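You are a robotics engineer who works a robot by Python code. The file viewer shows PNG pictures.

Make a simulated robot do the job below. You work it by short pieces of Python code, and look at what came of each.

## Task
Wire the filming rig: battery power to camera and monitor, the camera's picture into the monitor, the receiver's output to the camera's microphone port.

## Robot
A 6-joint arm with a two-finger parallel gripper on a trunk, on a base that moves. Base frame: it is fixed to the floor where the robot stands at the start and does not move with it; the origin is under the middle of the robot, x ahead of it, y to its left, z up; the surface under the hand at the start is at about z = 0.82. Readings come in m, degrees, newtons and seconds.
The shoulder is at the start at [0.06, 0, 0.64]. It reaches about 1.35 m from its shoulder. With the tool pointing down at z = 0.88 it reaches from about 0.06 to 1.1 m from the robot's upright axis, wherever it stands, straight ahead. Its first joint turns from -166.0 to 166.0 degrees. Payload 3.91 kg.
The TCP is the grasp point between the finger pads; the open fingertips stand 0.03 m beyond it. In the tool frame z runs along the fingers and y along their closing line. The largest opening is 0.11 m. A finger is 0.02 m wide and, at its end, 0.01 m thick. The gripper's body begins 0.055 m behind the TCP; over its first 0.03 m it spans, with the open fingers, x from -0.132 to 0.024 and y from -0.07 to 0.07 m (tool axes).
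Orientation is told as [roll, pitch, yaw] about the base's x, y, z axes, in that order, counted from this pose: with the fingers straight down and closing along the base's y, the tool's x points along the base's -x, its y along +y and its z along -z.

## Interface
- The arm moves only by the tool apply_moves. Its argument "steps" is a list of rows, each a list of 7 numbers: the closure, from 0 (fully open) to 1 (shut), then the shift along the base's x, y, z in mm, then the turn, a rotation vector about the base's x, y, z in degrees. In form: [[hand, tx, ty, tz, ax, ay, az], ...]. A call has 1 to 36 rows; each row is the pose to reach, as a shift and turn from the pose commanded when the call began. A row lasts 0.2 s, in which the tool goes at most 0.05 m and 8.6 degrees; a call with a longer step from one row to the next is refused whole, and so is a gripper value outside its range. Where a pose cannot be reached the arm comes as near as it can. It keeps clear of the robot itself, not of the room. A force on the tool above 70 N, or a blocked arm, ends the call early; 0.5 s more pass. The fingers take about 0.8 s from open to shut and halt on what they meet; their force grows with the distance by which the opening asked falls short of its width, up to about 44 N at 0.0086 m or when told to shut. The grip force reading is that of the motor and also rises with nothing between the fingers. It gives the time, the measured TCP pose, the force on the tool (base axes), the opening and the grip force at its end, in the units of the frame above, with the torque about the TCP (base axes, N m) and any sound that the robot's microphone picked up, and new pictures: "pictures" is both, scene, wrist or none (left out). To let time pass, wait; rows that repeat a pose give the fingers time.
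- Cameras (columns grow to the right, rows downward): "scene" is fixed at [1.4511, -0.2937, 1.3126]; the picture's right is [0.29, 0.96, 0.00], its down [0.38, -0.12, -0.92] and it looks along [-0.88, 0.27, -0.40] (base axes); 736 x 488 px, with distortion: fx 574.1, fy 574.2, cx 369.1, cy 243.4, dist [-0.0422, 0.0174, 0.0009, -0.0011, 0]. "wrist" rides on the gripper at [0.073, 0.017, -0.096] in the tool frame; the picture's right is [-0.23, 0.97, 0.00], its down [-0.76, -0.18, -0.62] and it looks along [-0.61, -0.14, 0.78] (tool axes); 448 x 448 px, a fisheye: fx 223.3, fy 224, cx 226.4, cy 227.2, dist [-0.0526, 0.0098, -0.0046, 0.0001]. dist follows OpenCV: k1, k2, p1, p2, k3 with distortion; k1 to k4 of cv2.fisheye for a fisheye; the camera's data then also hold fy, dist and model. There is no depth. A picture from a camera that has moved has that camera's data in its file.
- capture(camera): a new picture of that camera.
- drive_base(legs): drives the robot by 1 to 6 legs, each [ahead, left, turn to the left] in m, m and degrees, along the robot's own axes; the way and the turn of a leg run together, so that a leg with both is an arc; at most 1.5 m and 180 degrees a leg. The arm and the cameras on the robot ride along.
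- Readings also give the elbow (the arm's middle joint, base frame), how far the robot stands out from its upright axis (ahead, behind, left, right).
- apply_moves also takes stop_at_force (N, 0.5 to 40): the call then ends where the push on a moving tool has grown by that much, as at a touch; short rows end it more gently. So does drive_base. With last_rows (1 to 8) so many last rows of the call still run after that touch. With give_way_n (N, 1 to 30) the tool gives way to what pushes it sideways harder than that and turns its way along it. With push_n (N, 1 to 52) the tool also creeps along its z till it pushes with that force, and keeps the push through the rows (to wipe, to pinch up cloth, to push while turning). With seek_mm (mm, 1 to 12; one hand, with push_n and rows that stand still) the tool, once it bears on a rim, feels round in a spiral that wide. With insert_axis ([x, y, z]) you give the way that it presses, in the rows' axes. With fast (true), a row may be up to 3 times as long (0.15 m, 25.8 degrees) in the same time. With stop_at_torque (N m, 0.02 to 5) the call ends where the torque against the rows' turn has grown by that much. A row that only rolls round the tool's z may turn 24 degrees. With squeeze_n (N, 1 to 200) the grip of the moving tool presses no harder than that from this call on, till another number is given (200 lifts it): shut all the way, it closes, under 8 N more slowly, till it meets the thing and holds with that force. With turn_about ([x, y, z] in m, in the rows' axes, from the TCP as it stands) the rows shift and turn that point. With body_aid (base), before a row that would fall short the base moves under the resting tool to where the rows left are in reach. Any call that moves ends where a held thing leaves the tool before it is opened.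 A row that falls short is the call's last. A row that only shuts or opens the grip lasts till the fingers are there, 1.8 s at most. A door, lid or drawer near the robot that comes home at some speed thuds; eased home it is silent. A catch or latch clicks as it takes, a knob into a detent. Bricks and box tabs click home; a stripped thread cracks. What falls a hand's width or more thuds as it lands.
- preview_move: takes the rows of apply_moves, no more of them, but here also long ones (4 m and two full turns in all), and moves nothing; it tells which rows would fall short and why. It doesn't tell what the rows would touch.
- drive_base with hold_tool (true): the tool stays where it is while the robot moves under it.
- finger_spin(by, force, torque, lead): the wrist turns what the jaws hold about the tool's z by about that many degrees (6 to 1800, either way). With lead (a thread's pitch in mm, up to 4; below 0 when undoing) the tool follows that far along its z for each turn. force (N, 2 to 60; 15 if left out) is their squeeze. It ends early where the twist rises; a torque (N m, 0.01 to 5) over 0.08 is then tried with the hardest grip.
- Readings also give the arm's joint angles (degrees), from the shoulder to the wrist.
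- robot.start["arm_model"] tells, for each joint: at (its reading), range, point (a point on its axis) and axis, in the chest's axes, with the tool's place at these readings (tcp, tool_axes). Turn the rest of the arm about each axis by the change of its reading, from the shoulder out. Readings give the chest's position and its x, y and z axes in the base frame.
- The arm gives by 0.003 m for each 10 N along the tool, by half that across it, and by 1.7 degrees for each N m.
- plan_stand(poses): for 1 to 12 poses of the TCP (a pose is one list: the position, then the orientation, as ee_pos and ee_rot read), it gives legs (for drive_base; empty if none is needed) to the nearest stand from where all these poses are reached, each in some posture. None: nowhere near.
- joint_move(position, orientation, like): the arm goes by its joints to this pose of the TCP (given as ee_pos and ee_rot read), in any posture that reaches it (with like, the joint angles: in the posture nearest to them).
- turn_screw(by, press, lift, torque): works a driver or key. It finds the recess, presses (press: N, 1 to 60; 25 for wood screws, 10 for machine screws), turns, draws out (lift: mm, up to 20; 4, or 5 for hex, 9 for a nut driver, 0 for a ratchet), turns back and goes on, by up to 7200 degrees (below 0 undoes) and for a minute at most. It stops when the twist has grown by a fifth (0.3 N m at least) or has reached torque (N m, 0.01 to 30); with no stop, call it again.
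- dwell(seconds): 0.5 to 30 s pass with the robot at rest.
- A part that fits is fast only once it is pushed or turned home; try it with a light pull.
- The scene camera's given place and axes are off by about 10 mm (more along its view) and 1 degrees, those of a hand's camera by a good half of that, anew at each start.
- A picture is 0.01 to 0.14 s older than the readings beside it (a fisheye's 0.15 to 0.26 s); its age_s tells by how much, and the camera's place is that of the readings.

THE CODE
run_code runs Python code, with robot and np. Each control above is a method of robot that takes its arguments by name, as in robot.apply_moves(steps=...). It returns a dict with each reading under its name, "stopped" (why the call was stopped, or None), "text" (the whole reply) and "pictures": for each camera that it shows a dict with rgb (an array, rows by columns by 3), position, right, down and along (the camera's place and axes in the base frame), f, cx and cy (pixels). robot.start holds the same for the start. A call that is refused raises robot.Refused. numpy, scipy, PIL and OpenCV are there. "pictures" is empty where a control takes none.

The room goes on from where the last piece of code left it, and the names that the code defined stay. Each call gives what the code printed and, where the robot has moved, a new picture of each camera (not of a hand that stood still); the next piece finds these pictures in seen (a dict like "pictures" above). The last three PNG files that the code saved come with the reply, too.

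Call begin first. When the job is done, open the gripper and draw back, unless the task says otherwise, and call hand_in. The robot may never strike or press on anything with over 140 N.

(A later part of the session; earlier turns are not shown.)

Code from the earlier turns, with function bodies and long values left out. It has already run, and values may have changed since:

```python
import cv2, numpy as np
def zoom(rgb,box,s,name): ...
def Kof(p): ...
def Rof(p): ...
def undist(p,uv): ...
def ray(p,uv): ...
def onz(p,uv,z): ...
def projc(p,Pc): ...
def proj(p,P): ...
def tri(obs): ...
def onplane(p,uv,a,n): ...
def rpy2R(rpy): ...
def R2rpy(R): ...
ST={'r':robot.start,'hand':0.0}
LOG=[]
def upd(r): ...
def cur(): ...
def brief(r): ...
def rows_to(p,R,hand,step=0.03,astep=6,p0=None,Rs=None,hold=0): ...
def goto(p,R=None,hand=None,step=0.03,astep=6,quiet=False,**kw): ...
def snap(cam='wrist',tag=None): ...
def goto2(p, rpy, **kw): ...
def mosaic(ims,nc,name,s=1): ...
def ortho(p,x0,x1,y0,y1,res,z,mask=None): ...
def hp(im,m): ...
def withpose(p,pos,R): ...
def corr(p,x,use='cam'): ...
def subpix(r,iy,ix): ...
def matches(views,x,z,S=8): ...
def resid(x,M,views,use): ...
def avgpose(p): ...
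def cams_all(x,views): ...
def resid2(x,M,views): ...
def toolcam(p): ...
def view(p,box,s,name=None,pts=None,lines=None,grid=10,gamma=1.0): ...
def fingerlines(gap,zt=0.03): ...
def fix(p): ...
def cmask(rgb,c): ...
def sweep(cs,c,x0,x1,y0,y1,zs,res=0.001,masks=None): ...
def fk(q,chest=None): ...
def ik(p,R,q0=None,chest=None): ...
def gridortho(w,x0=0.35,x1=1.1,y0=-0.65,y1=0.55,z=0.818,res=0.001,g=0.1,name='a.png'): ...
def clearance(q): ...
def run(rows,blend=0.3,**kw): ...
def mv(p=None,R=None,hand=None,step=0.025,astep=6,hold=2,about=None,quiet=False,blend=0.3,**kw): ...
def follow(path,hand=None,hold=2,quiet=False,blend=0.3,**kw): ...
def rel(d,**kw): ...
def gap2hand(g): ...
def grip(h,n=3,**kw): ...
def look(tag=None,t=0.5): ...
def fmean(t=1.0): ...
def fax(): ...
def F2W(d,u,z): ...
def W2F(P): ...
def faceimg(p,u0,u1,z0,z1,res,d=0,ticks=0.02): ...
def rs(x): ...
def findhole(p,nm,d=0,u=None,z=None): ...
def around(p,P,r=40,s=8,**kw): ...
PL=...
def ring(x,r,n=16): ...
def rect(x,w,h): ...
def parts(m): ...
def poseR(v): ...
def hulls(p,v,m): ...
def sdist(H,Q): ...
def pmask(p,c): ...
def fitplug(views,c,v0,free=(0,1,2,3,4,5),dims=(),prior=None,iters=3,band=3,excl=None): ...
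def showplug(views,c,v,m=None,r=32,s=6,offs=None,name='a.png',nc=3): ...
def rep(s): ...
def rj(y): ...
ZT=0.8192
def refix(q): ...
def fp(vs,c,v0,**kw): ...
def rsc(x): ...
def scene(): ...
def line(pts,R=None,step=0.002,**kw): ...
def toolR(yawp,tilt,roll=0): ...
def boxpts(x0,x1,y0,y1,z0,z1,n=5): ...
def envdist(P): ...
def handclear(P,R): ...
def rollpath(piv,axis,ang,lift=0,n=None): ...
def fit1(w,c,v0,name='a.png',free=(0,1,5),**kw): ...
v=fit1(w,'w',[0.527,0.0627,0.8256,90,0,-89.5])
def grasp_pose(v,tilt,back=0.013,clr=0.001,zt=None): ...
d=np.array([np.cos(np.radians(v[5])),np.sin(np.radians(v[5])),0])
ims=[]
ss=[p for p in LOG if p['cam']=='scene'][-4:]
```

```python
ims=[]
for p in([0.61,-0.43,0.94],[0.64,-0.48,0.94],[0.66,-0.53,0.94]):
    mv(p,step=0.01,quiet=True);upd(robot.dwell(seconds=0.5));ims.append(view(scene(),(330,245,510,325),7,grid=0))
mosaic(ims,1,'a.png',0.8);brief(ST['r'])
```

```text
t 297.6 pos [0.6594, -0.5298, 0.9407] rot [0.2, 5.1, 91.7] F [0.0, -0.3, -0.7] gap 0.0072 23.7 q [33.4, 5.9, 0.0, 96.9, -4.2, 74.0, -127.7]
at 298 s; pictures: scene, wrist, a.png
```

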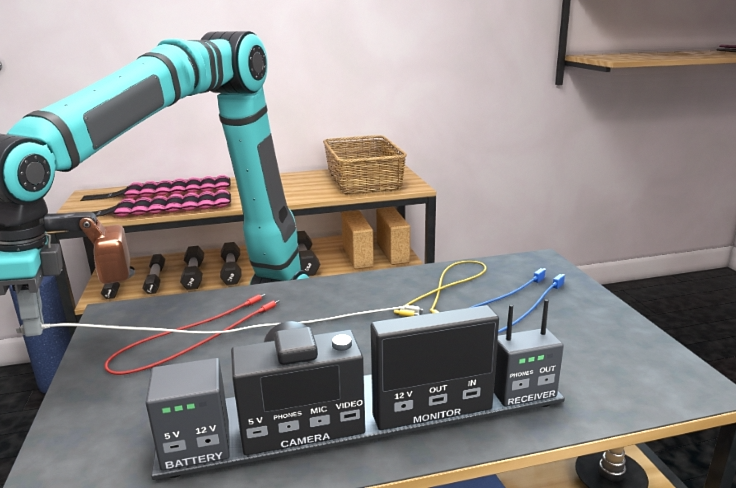

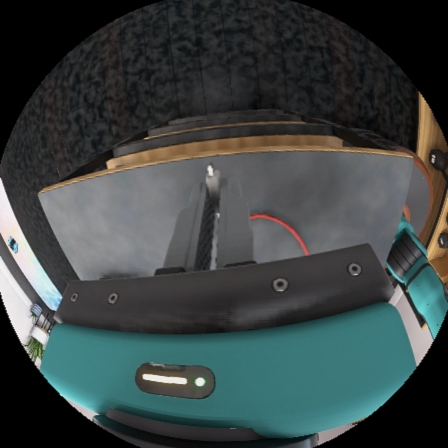

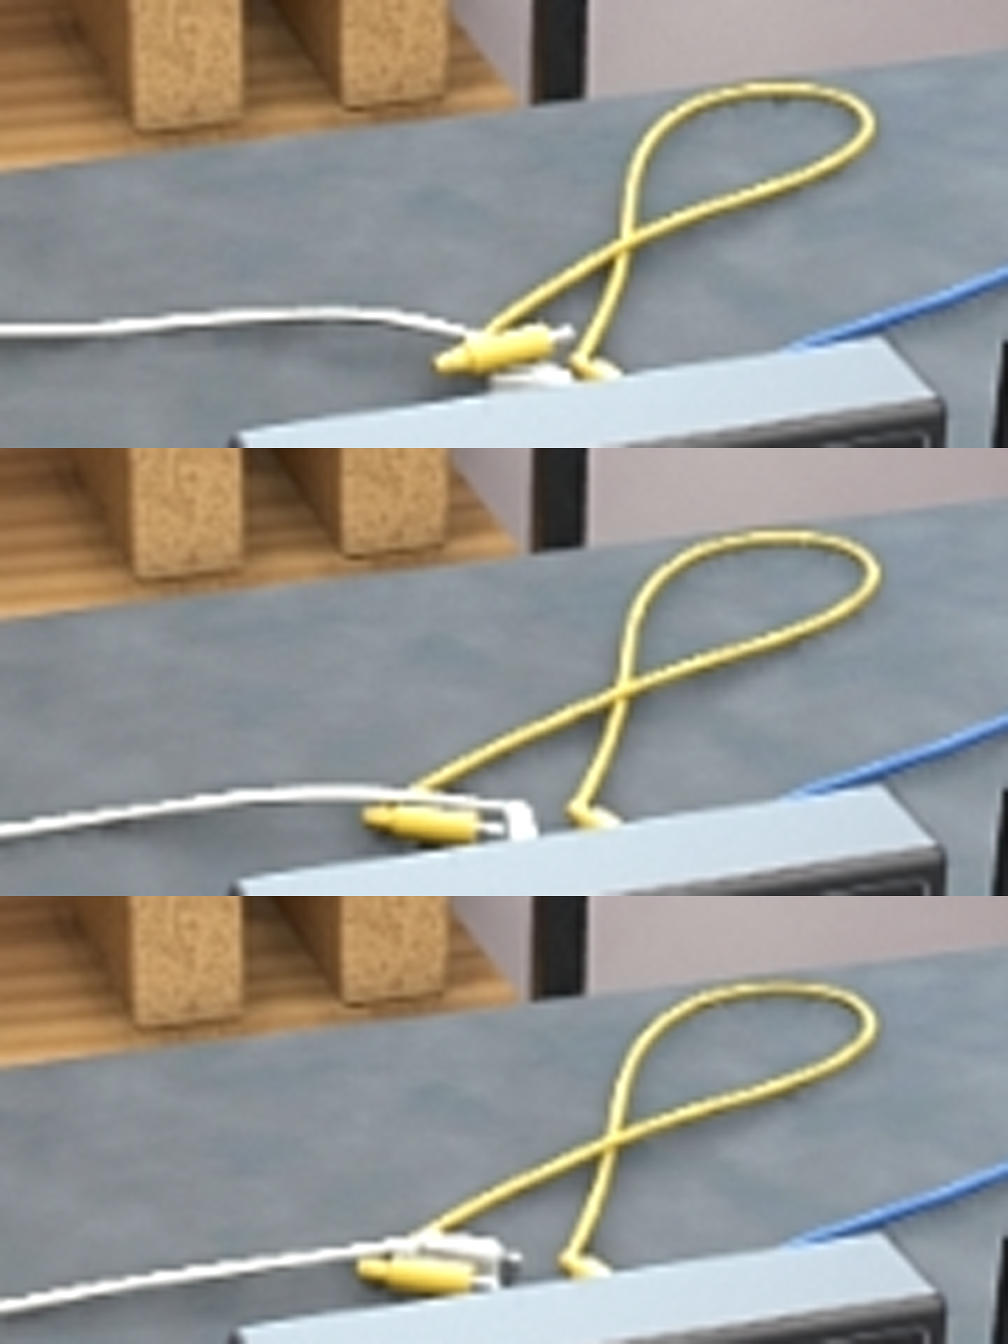

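```python
mv([0.68,-0.60,0.945],step=0.01,quiet=True);upd(robot.dwell(seconds=0.5));s0=scene()
p0,Rs=ST['cmd'];piv=p0+Rs@[0,0,0.024]
path=rollpath(piv,d,85)
q=np.array(ST['r']['joint angles'],float)
for P_,R_ in path[::3]:
    q,e=ik(P_,R_,q);print(q,round(e,1),round(handclear(P_,R_),3))
view(s0,(330,245,510,325),7,'a.png',grid=0);
```

```text
[  37.6122   10.7496    0.       90.7602   -1.3637   72.2287 -132.5837] 0.0 0.166
[  40.2606    7.7146    0.       95.3807    8.0264   62.6011 -137.8678] 0.0 0.157
[  43.0092    5.1838    0.      100.1909   19.9773   53.8464 -146.1862] 0.0 0.145
[  45.7089    3.3152    0.      105.0263   35.5071   46.9523 -158.4274] 0.0 0.126
[  48.1814    2.2485    0.      109.7219   54.77     43.2503 -174.6376] 0.0 0.107
[  50.2383    2.094     0.      114.1093   75.6351   43.873  -192.5928] 0.0 0.089
[  51.7072    2.9178    0.      118.0153   94.5656   48.8501 -208.6635] 0.0 0.072
[  52.4572    4.7236    0.      121.2646  109.7214   57.1488 -220.8939] 0.0 0.058
at 300 s; pictures: scene, wrist, a.png
```

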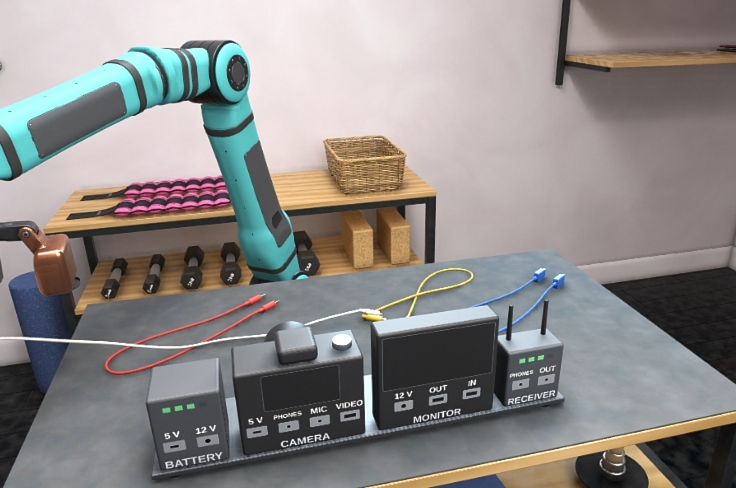

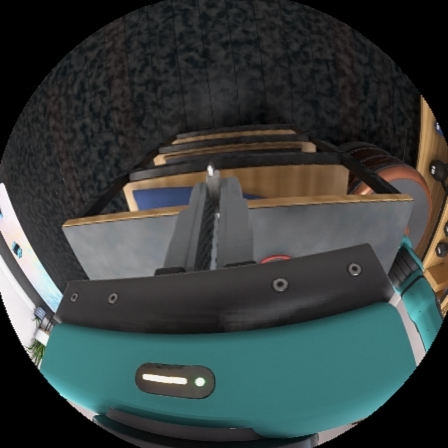

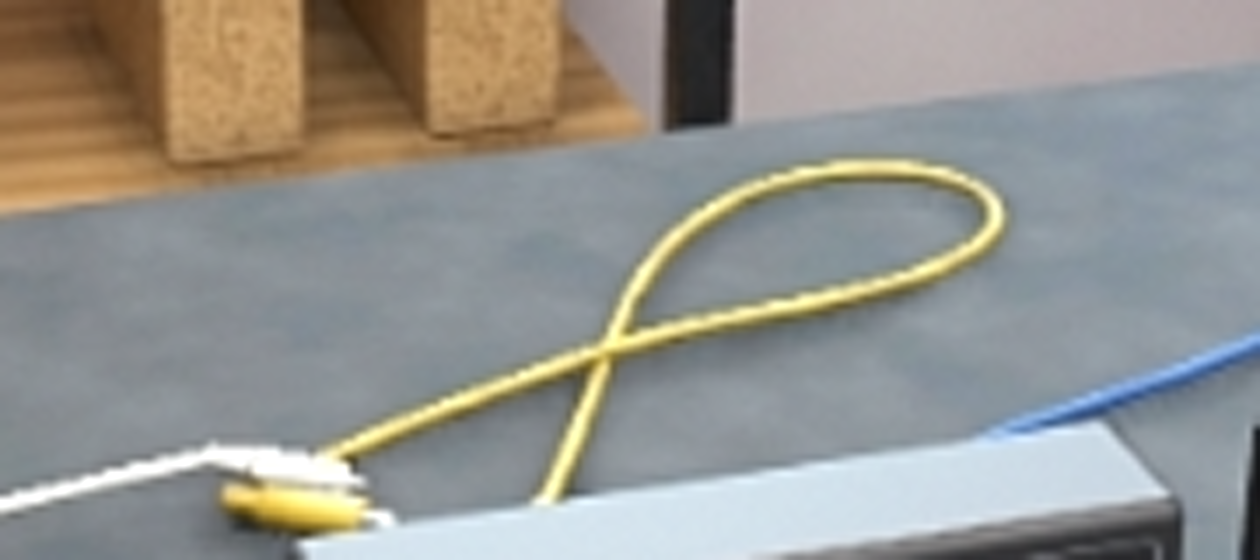

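```python
vv=[0.715,-0.47,0.8256,90,0,v[5]]
P,R=grasp_pose(vv,5)
mv([0.715,-0.55,0.90],step=0.012,quiet=True)
mv(P+[0,0,0.012],step=0.01,quiet=True);mv(P+[0,0,0.0005],R,step=0.003,blend=0)
grip(gap2hand(0.018),n=4);rel([0,0,0.035],step=0.01,quiet=True);w=look()
v1=fit1(w,'w',vv)
```

```text
t 306.1 pos [0.7138, -0.4534, 0.8508] rot [-0.1, 4.7, 91.2] F [-0.2, 0.4, 0.1] gap 0.0072 24.0 q [25.4, 8.2, 0.0, 103.7, -4.4, 65.5, -118.6]  
t 307.3 pos [0.7149, -0.4551, 0.8513] rot [0.0, 4.5, 91.1] F [0.0, 0.1, 2.3] gap 0.0182 0.0 q [25.3, 8.4, 0.0, 103.6, -4.3, 65.6, -118.6]  
w [  0.7358  -0.4799   0.8256  90.       0.     -56.4458] 0.71
at 309 s; pictures: scene, wrist, a.png
```

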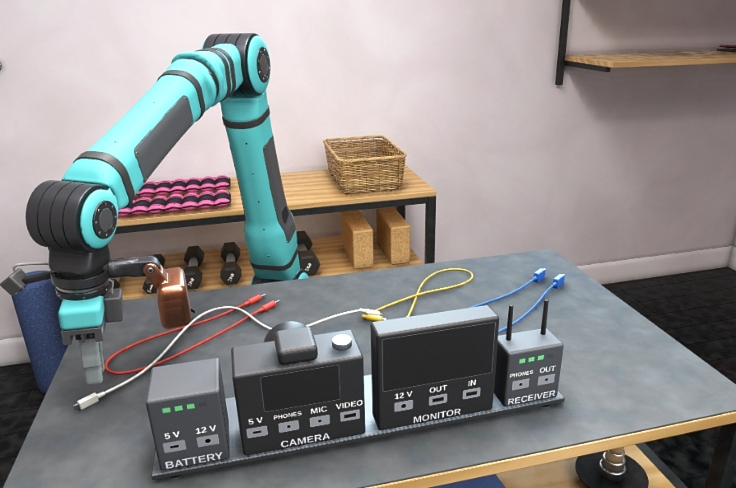

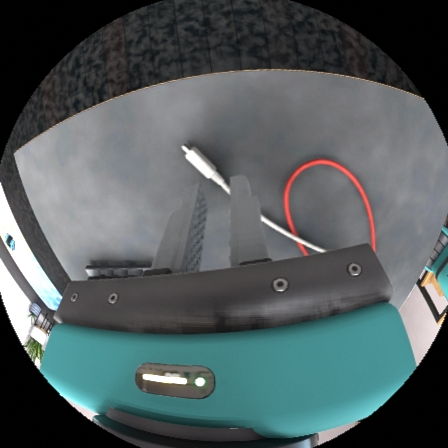

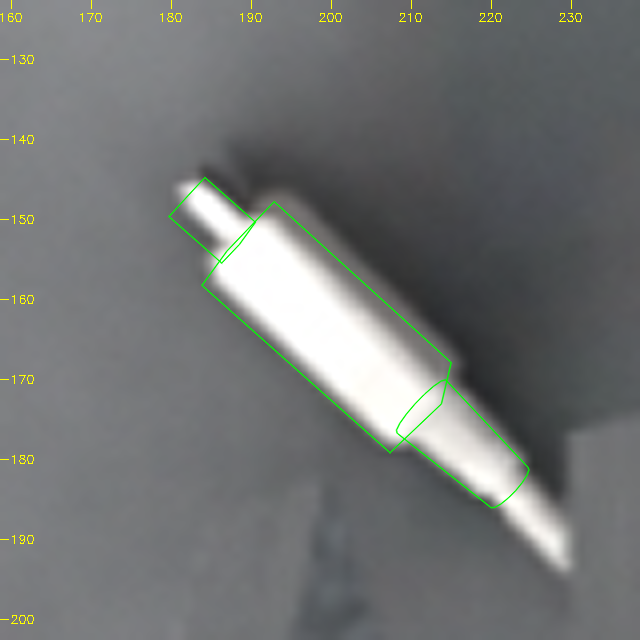

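```python
def unit(yaw): a=np.radians(yaw);return np.array([np.cos(a),np.sin(a),0])
EDGE=np.array([0.01,0,0.03])
lead=v1[5]-90;c=v1[:3]-unit(v1[5])*0.012
Rt=toolR(lead,-40)
mv(c+[0,0,0.06],Rt,hand=gap2hand(0.002),about=EDGE);wa=look()
mv(c-unit(lead)*0.015+[0,0,0.014],Rt,about=EDGE,step=0.01);wb=look()
v1,m,off=fp([w,wa,wb],'w',v1,free=(0,1,2,3,5));showplug([w,wa,wb],'w',v1,m,offs=off,r=40,s=5)
```

```text
t 312.8 pos [0.7176, -0.4755, 0.9125] rot [0.1, -40.2, 33.3] F [0.0, 0.3, -0.2] gap 0.0 0.1 q [38.8, 5.9, 0.0, 105.0, 43.7, 65.1, -93.7]  
t 314.7 pos [0.7305, -0.468, 0.8691] rot [-0.1, -40.1, 33.5] F [-0.6, -0.6, 0.1] gap 0.0 0.0 q [37.5, 7.7, 0.0, 107.7, 45.4, 61.0, -96.4]  
w [  0.7449  -0.4748   0.8213 143.2552   0.     -49.0597] {'L': 24.0, 'W': 12.0, 'H': 7.0, 'l': 6.7, 'w': 8.3, 'h': 2.5, 'rl': 12.0, 'r0': 3.5, 'r1': 2.7, 'rc': 1.8, 'box': 1000.0} 1.1
at 315 s; pictures: scene, wrist, a.png
```

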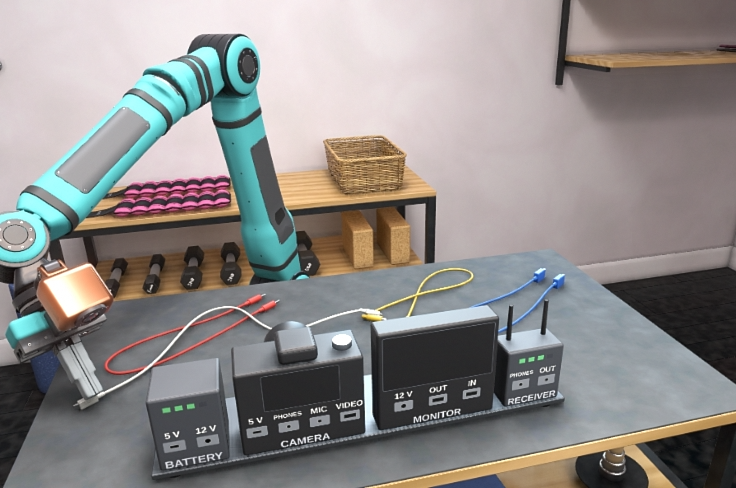

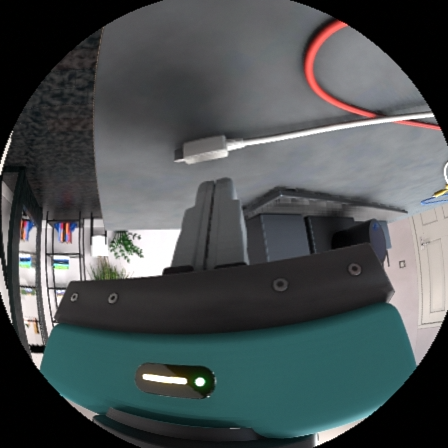

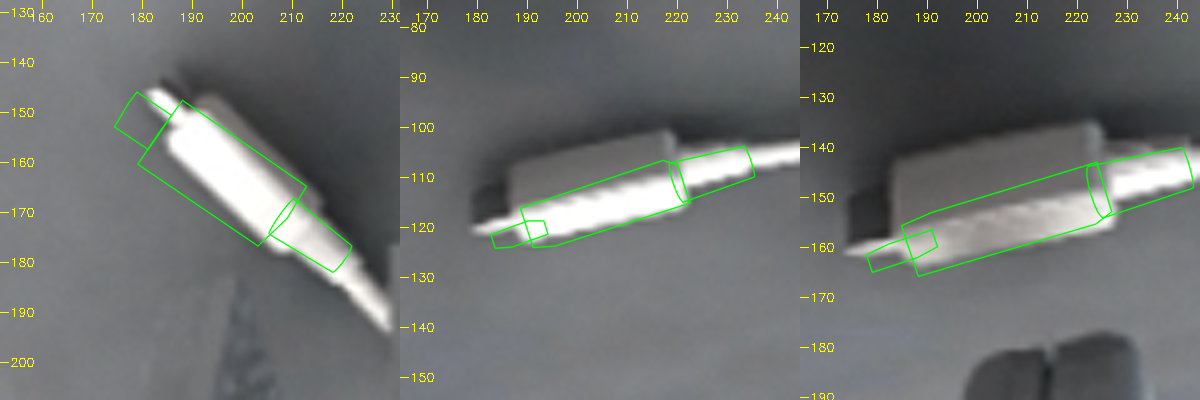

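```python
from scipy.optimize import minimize
from scipy.ndimage import map_coordinates
def boxedges(p,v,m,n=10):
    R=poseR(v);cam=R.T@(p['position']-v[:3]);lo=np.array([-m['L'],-m['W']/2,-m['H']/2]);hi=np.array([0,m['W']/2,m['H']/2]);E=[]
    for ax in range(3):
        a,b=[i for i in range(3) if i!=ax]
        for sa in(0,1):
            for sb in(0,1):
                va=cam[a]>hi[a] if sa else cam[a]<lo[a];vb_=cam[b]>hi[b] if sb else cam[b]<lo[b]
                if not(va or vb_): continue
                k=n if ax==0 else n//2;P=np.zeros((k,3));P[:,ax]=np.linspace(lo[ax],hi[ax],k+2)[1:-1];P[:,a]=(lo,hi)[sa][a];P[:,b]=(lo,hi)[sb][b];E.append(P)
    return E
def edgefit(views,c,v0,free=(0,1,5),sig=(1.5,0.8),name='a.png',r=40,s=6,skip=None):
    m=PL[c];v=np.array(v0,float);free=list(free);sc=np.array([0.001 if i<3 else 3 for i in free])
    for sg in sig:
        G=[]
        for p in views:
            g=cv2.GaussianBlur(np.log(p['rgb'].astype(np.float32)+25),(0,0),sg);G.append((cv2.Sobel(g,-1,1,0),cv2.Sobel(g,-1,0,1),boxedges(p,v,m)))
        def f(z):
            vv=v.copy();vv[free]+=z*sc;R=poseR(vv);t=0
            for p,(gx,gy,E) in zip(views,G):
                for P in E:
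                    uv=proj(p,vv[:3]+P@R.T);e=uv[-1]-uv[0];e/=np.linalg.norm(e)+1e-9
                    a=uv.astype(np.float32)[None]
                    val=np.array([map_coordinates(gx[...,ch],uv.T[::-1],order=1)*e[1]-map_coordinates(gy[...,ch],uv.T[::-1],order=1)*e[0] for ch in(0,2)])
                    t+=np.sqrt(np.abs(val).sum(0)+0.05).sum()
            return -t
        r_=minimize(f,np.zeros(len(free)),method='Nelder-Mead',options=dict(initial_simplex=np.vstack([np.zeros(len(free)),np.eye(len(free))*sg*0.6]),xatol=0.02,fatol=0.01));v[free]+=r_.x*sc
    print(c,v,round(r_.fun,1))
    if name: mosaic([around(p,v[:3]+poseR(v)@[-0.012,0,0],r,s,lines=[proj(p,v[:3]+P@poseR(v).T) for P in boxedges(p,v,m)]+[np.vstack([H,H[:1]]) for H in hulls(p,v,m)[2:]]) for p in views],min(3,len(views)),name)
    return v
v1=edgefit([w,wa,wb],'w',[0.7365,-0.479,0.8256,90,0,-56.4],free=(0,1,2,3,5),r=35)
```

```text
w [  0.7361  -0.4801   0.8247 100.3694   0.     -57.2732] -252.3
at 315 s; pictures: a.png
```

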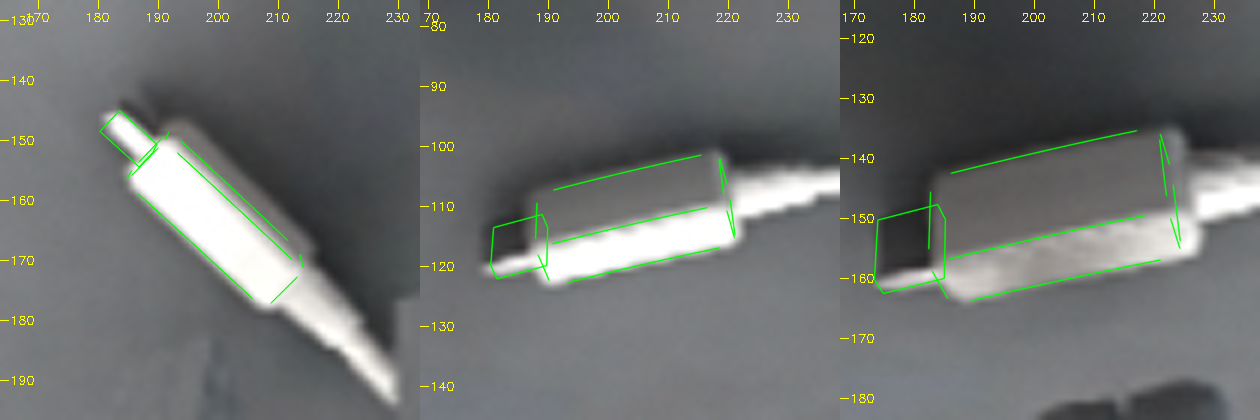

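```python
def tip_over(v,c,side,tilt=40,press=0.0007,inset=0.002,end=50):
    m=PL[c];lead=v[5]+90*side;l=unit(lead);cc=v[:3]-unit(v[5])*m['L']/2;cc[2]=ZT
    Rt=toolR(lead,-tilt);piv=cc+l*m['H']/2
    a=piv-l*inset+[0,0,m['W']]
    mv(a+[0,0,0.005],Rt,about=EDGE,step=0.006,quiet=True,hand=gap2hand(0.002),hold=3);w0=look()
    r=mv(a-[0,0,0.003],Rt,about=EDGE,step=0.0005,stop_at_force=2,hold=0,blend=0,quiet=True)
    F=fmean(0.6);w1=fix(snap());P,R=w1['tcp'];e=P+R@EDGE;print('edge height',e[2]-ZT,'lead',(e-piv)@l,F)
    return w0,w1,piv,l,Rt
w0,w1,piv,l,Rt=tip_over(v1,'w',-1)
mosaic([view(p,(160,130,270,220),6) for p in(w0,w1)],2,'a.png')
```

```text
t 320.0 pos [0.7198, -0.4784, 0.862] rot [0.1, -40.2, 32.7] F [-0.4, -0.5, 2.3] gap 0.0 0.1 q [38.8, 7.6, 0.0, 108.5, 45.7, 61.0, -97.6] STOP stopped in row 12: the force on the tool changed by as much as was asked; the commanded pose now lies on the row's line, as far along as the tool got
edge height 0.013223422162516152 lead -0.002254336491889756 [-0.6  1.5  2.3]
at 321 s; pictures: scene, wrist, a.png
```

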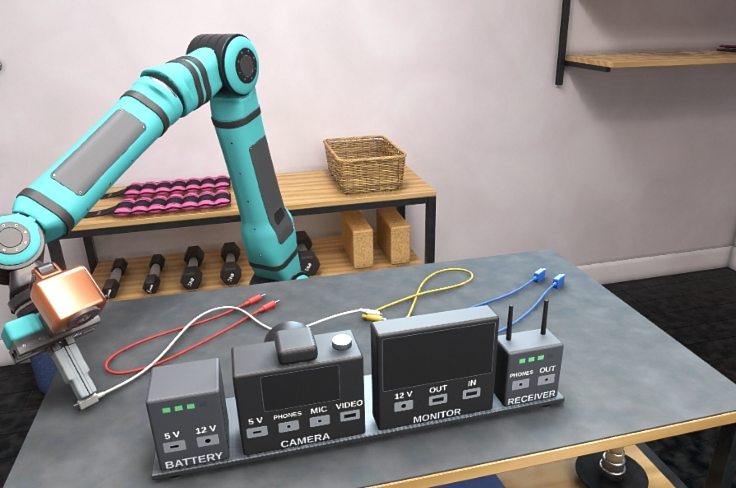

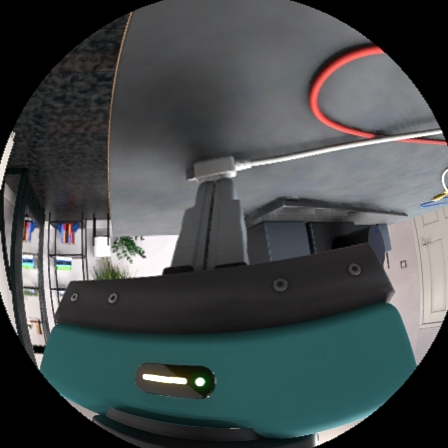

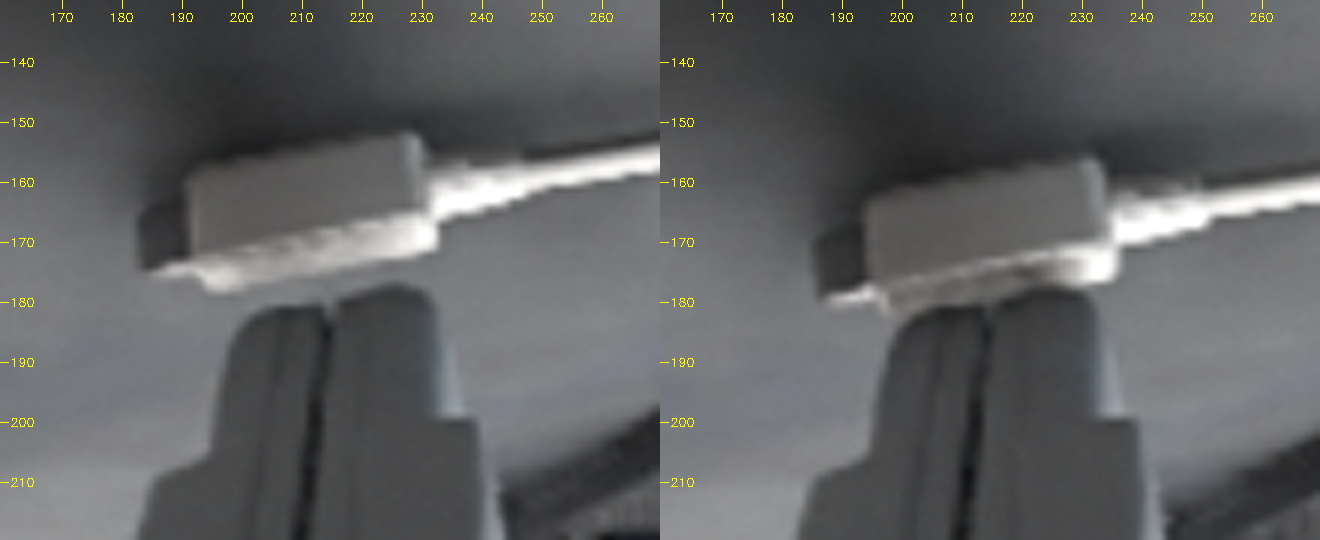

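```python
def arc(l,r,a0,a1,press=0.0003,n=None):
    p0,R=ST['cmd'];n=n or int(abs(a1-a0)/4)
    f=lambda a:l*r*np.sin(np.radians(a))+np.array([0,0,r*np.cos(np.radians(a))])
    return [(p0+f(a)-f(a0)-[0,0,press],R) for a in np.linspace(a0,a1,n+1)[1:]]
follow(arc(l,0.0123,-9,20),blend=0);w2=look()
follow(arc(l,0.0123,20,45,press=0),blend=0);w3=look()
mosaic([view(p,(160,130,270,220),6) for p in(w2,w3)],2,'a.png')
```

```text
t 322.4 pos [0.7136, -0.4804, 0.8621] rot [0.2, -40.3, 32.7] F [-0.9, 1.7, 4.7] gap 0.0 0.0 q [39.5, 7.5, 0.0, 108.7, 45.7, 61.5, -98.0]  
t 324.6 pos [0.7073, -0.4836, 0.8613] rot [0.0, -40.3, 32.7] F [-1.0, -1.1, 6.7] gap 0.0 0.1 q [39.9, 7.4, 0.0, 109.0, 45.7, 61.5, -98.5]
at 325 s; pictures: scene, wrist, a.png
```

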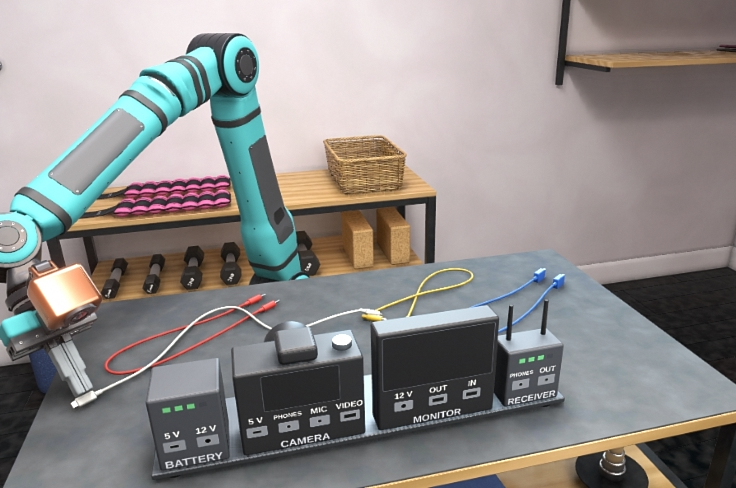

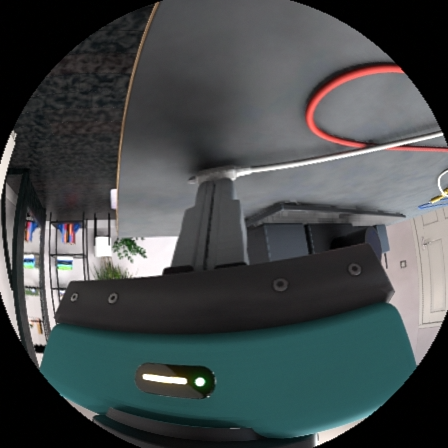

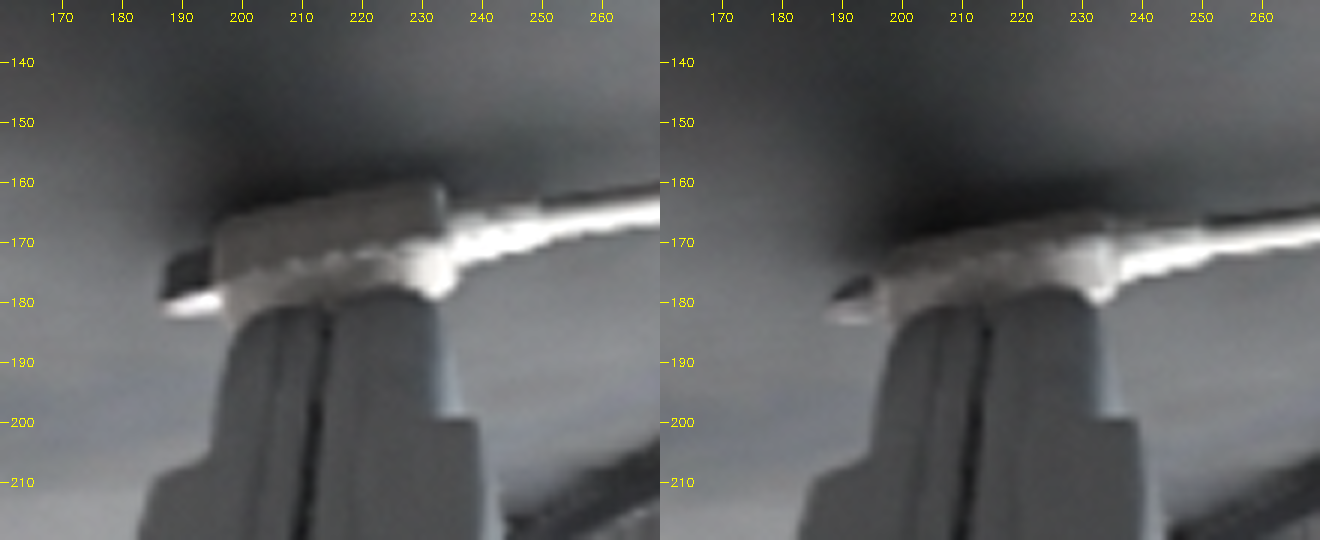

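```python
rel(l*0.005-[0,0,0.0008],step=0.001,blend=0);w4=look()
rel(l*0.003+[0,0,0.006],step=0.002,blend=0);w5=look()
rel([0,0,0.02],step=0.01,blend=0);w6=look(t=1.5)
mosaic([view(p,(160,110,270,220),4) for p in(w4,w5,w6)],3,'a.png')
```

```text
t 326.8 pos [0.7053, -0.4861, 0.8579] rot [0.0, -40.2, 32.8] F [-0.1, -0.1, 0.7] gap 0.0 0.1 q [40.3, 7.4, 0.0, 109.4, 45.7, 61.5, -99.0]  
t 328.6 pos [0.7044, -0.4864, 0.8639] rot [0.0, -40.2, 32.8] F [-0.3, 0.2, 0.2] gap 0.0 0.1 q [40.4, 7.1, 0.0, 108.9, 45.4, 62.1, -98.6]  
t 330.2 pos [0.7028, -0.4879, 0.8837] rot [0.0, -40.2, 32.8] F [-0.1, 0.1, 0.3] gap 0.0 0.0 q [40.6, 6.5, 0.0, 107.5, 44.6, 63.7, -97.0]
at 332 s; pictures: scene, wrist, a.png
```

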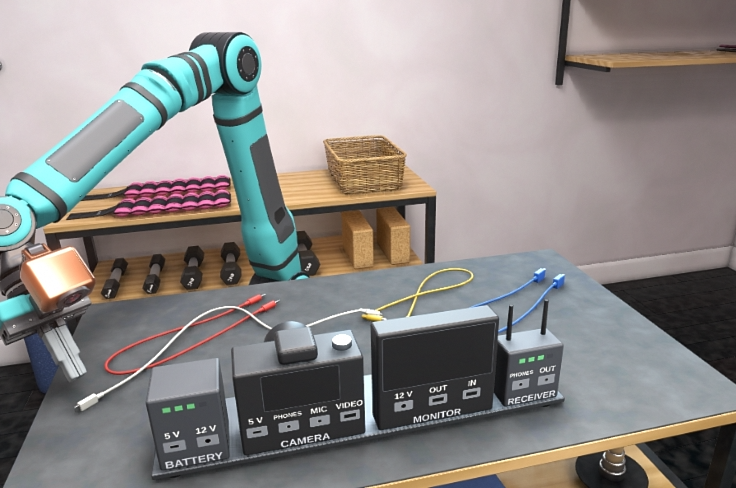

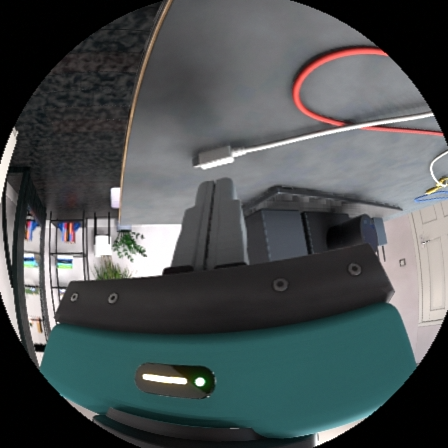

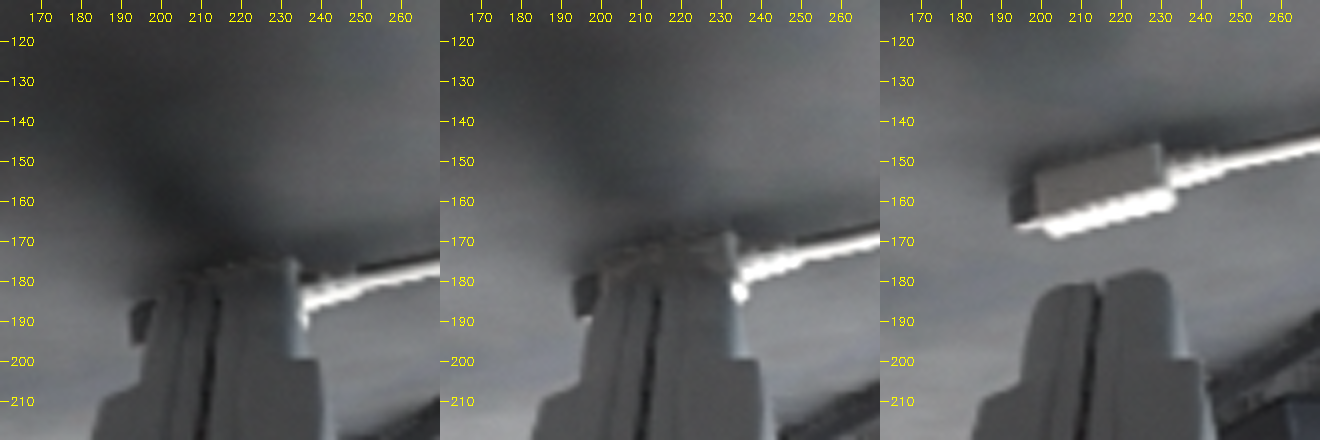

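```python
mv([0.68,-0.40,1.0],[0,0,0],hand=0,quiet=True);wa=look()
mv([0.68,-0.15,1.0],[0,0,0],quiet=True);wb=look()
mv([0.67,0.02,0.885],[0,10,0],quiet=True);wc=look()
mv([0.64,0.0,0.885],[0,-25,10],quiet=True);wd=look()
mosaic([gridortho(wa,0.45,0.9,-0.56,0.3,ZT,0.0007,name=None),gridortho(wb,0.45,0.9,-0.56,0.3,ZT,0.0007,name=None)],1,'a.png')
mosaic([view(p,(120,40,360,240),3,grid=20) for p in(wc,wd)],2,'b.png')
```

```text
at 344 s; pictures: scene, wrist, a.png, b.png
```

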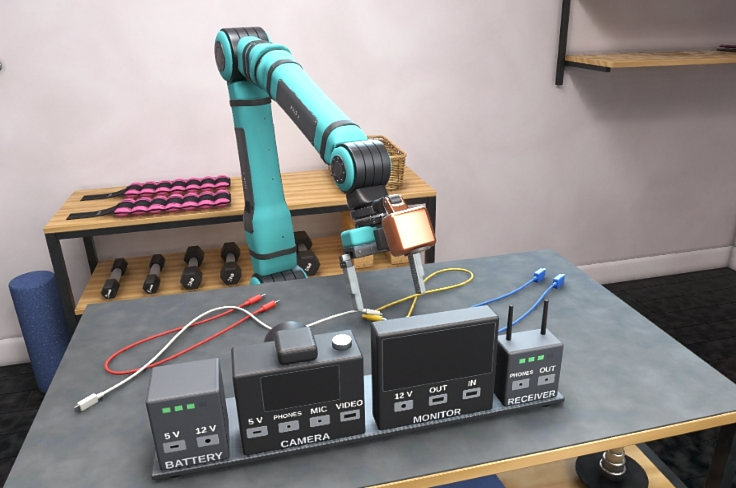

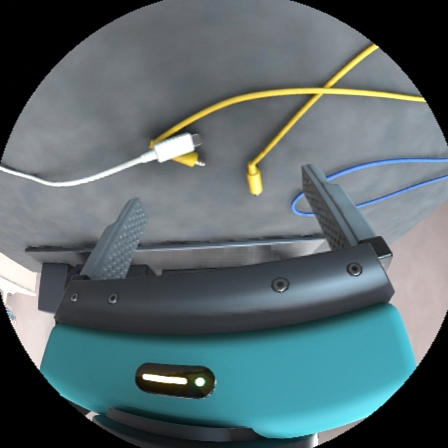

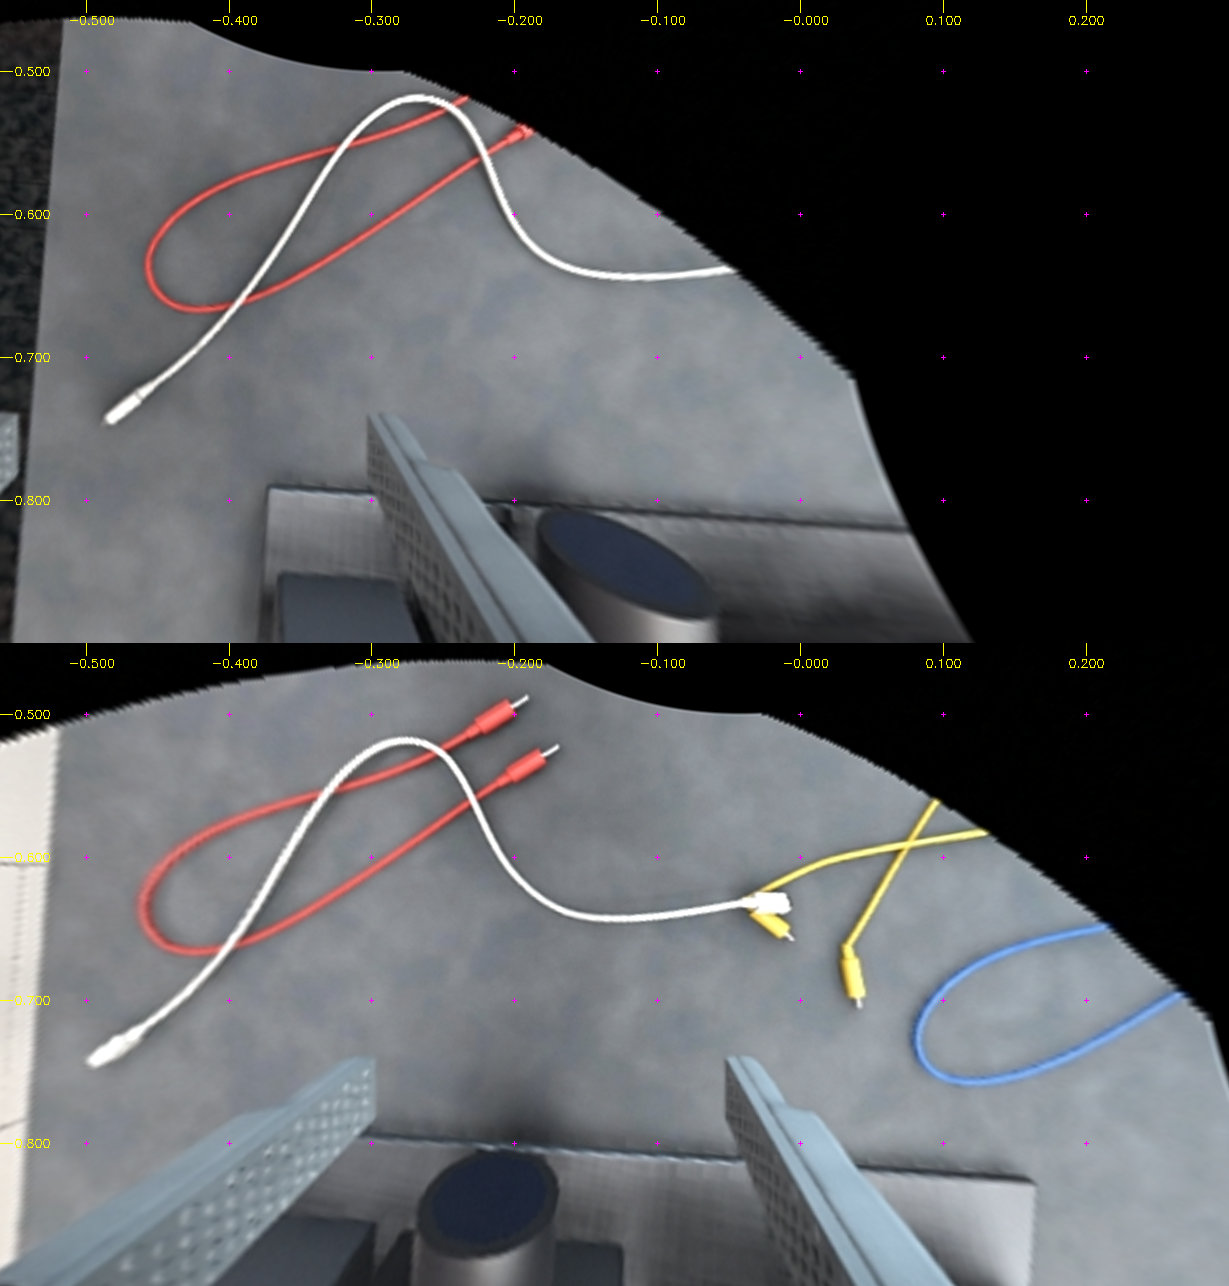

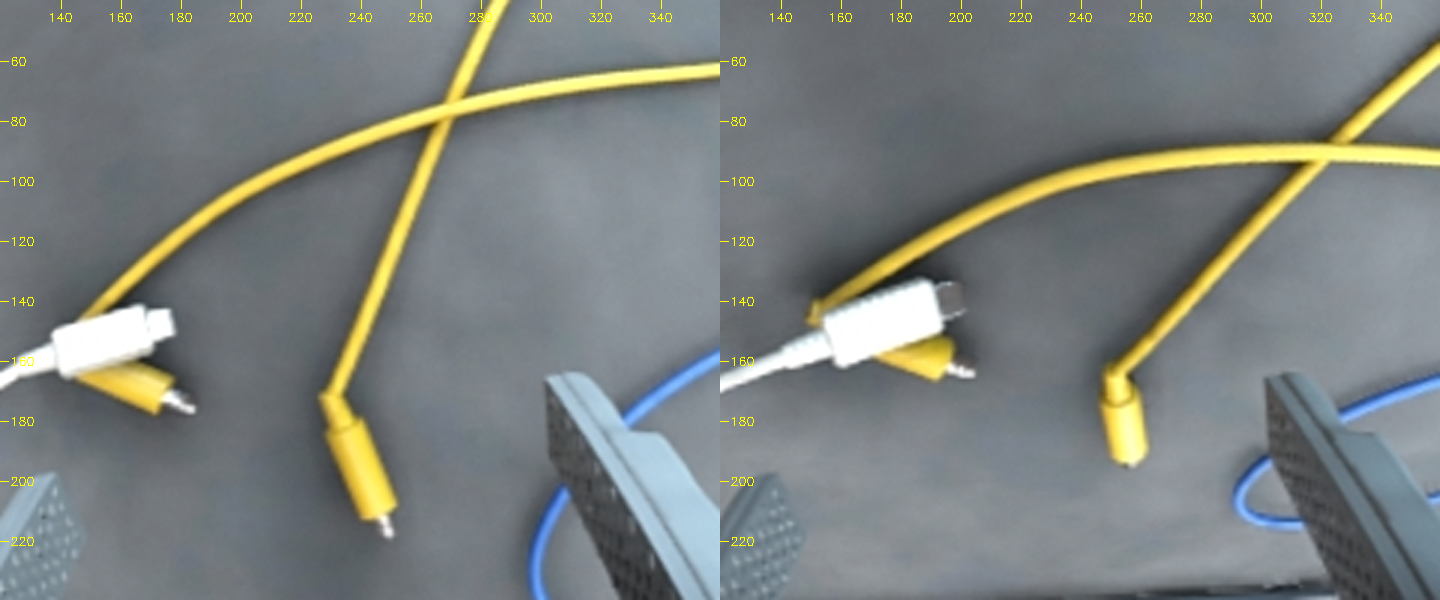

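```python
mv([0.635,-0.03,0.89],[0,10,-90],quiet=True);we=look()
mv([0.635,-0.03,0.885],[0,-25,-90],quiet=True);wf=look()
X,_=tri([(wc,(168.5,148)),(wd,(193.5,139.5))]);print(X,_)
v2=edgefit([wc,wd,we,wf],'w',[X[0],X[1],X[2],-20,0,90],free=(0,1,2,3,4,5),r=35)
```

```text
[ 0.6305 -0.0125  0.8282] [array([ 0.8, -0.5]), array([-1. ,  0.6])]
w [ 0.6317 -0.0134  0.8279 -5.8175 17.9744 89.0027] -308.4
at 352 s; pictures: scene, wrist, a.png
```

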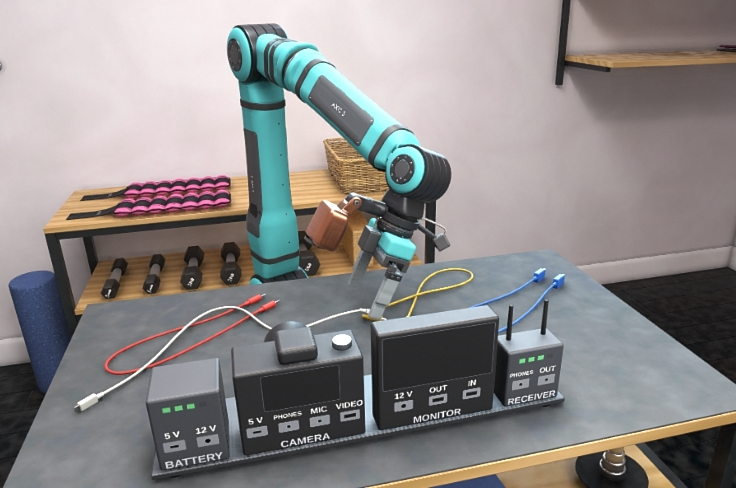

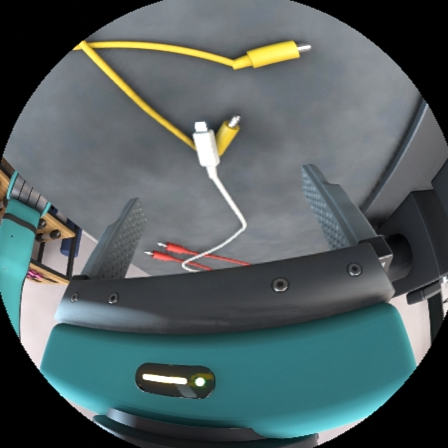

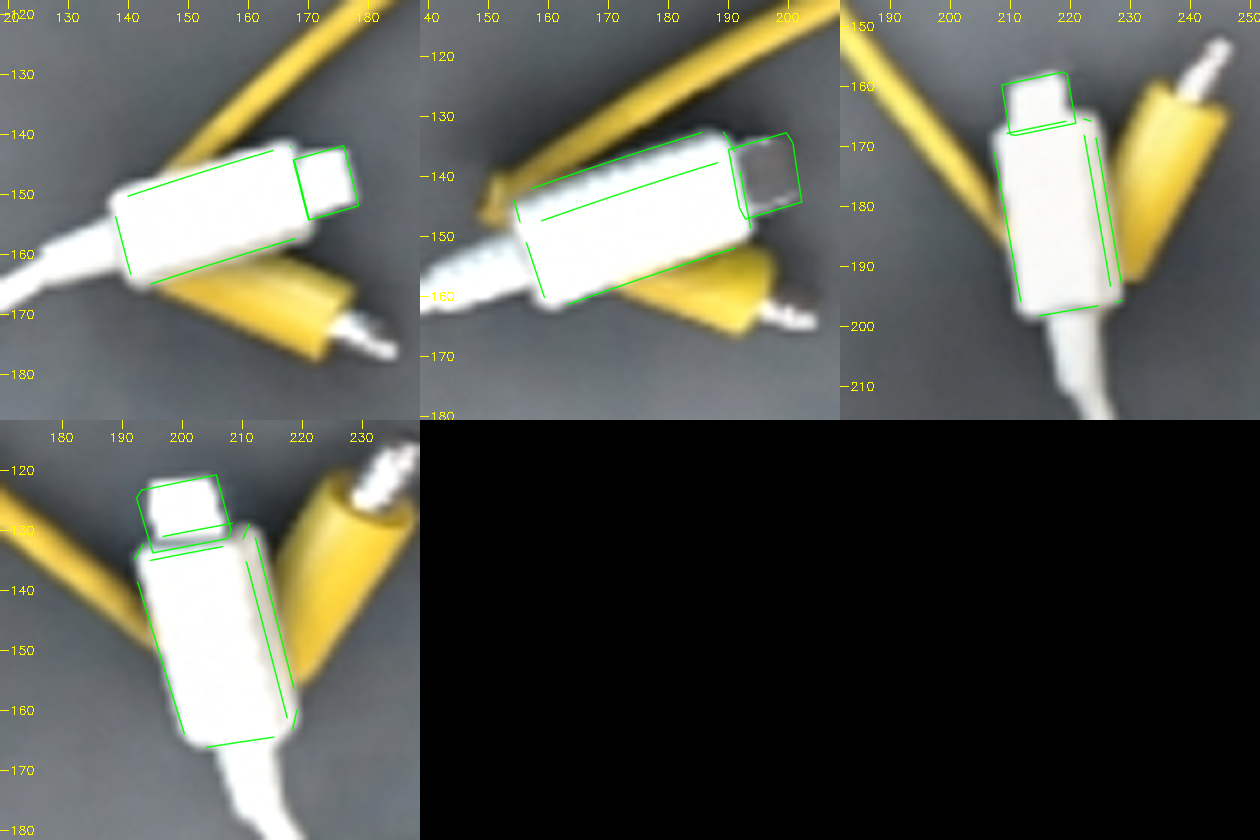

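```python
R=toolR(v2[5],0);tip=v2[:3]-unit(v2[5])*0.0155;tip[2]=0.8318
mv(tip+[0,0,0.015],R,about=[0,0,0.03],hand=gap2hand(0.022),quiet=True);w0=look()
mv(tip,R,about=[0,0,0.03],step=0.003,blend=0,stop_at_force=3)
grip(1.0,n=5,squeeze_n=15);w1=look()
rel([0,0,0.03],step=0.008);w2=look();s0=scene()
mosaic([view(p,(160,120,270,230),4) for p in(w0,w1,w2)],3,'a.png')
around(s0,ST['cmd'][0]-[0,0,0.025],30,12,name='b.png');
```

```text
t 356.1 pos [0.6317, -0.0298, 0.8631] rot [-0.2, -0.1, -91.0] F [0.1, 0.1, -0.4] gap 0.0217 0.1 q [-13.8, -6.7, 0.0, 119.0, -0.1, 67.9, 101.0]  
t 357.9 pos [0.6318, -0.0298, 0.8631] rot [-0.4, -0.1, -91.1] F [-1.4, 0.0, 2.3] gap 0.0138 12.6 q [-13.8, -6.7, 0.0, 119.0, -0.2, 67.9, 101.0]  
t 359.8 pos [0.6314, -0.0299, 0.8923] rot [-0.4, -0.1, -91.1] F [-0.8, -0.5, -1.1] gap 0.012 13.0 q [-13.7, -7.6, 0.0, 116.6, -0.2, 71.2, 101.0]
at 360 s; pictures: scene, wrist, a.png, b.png
```

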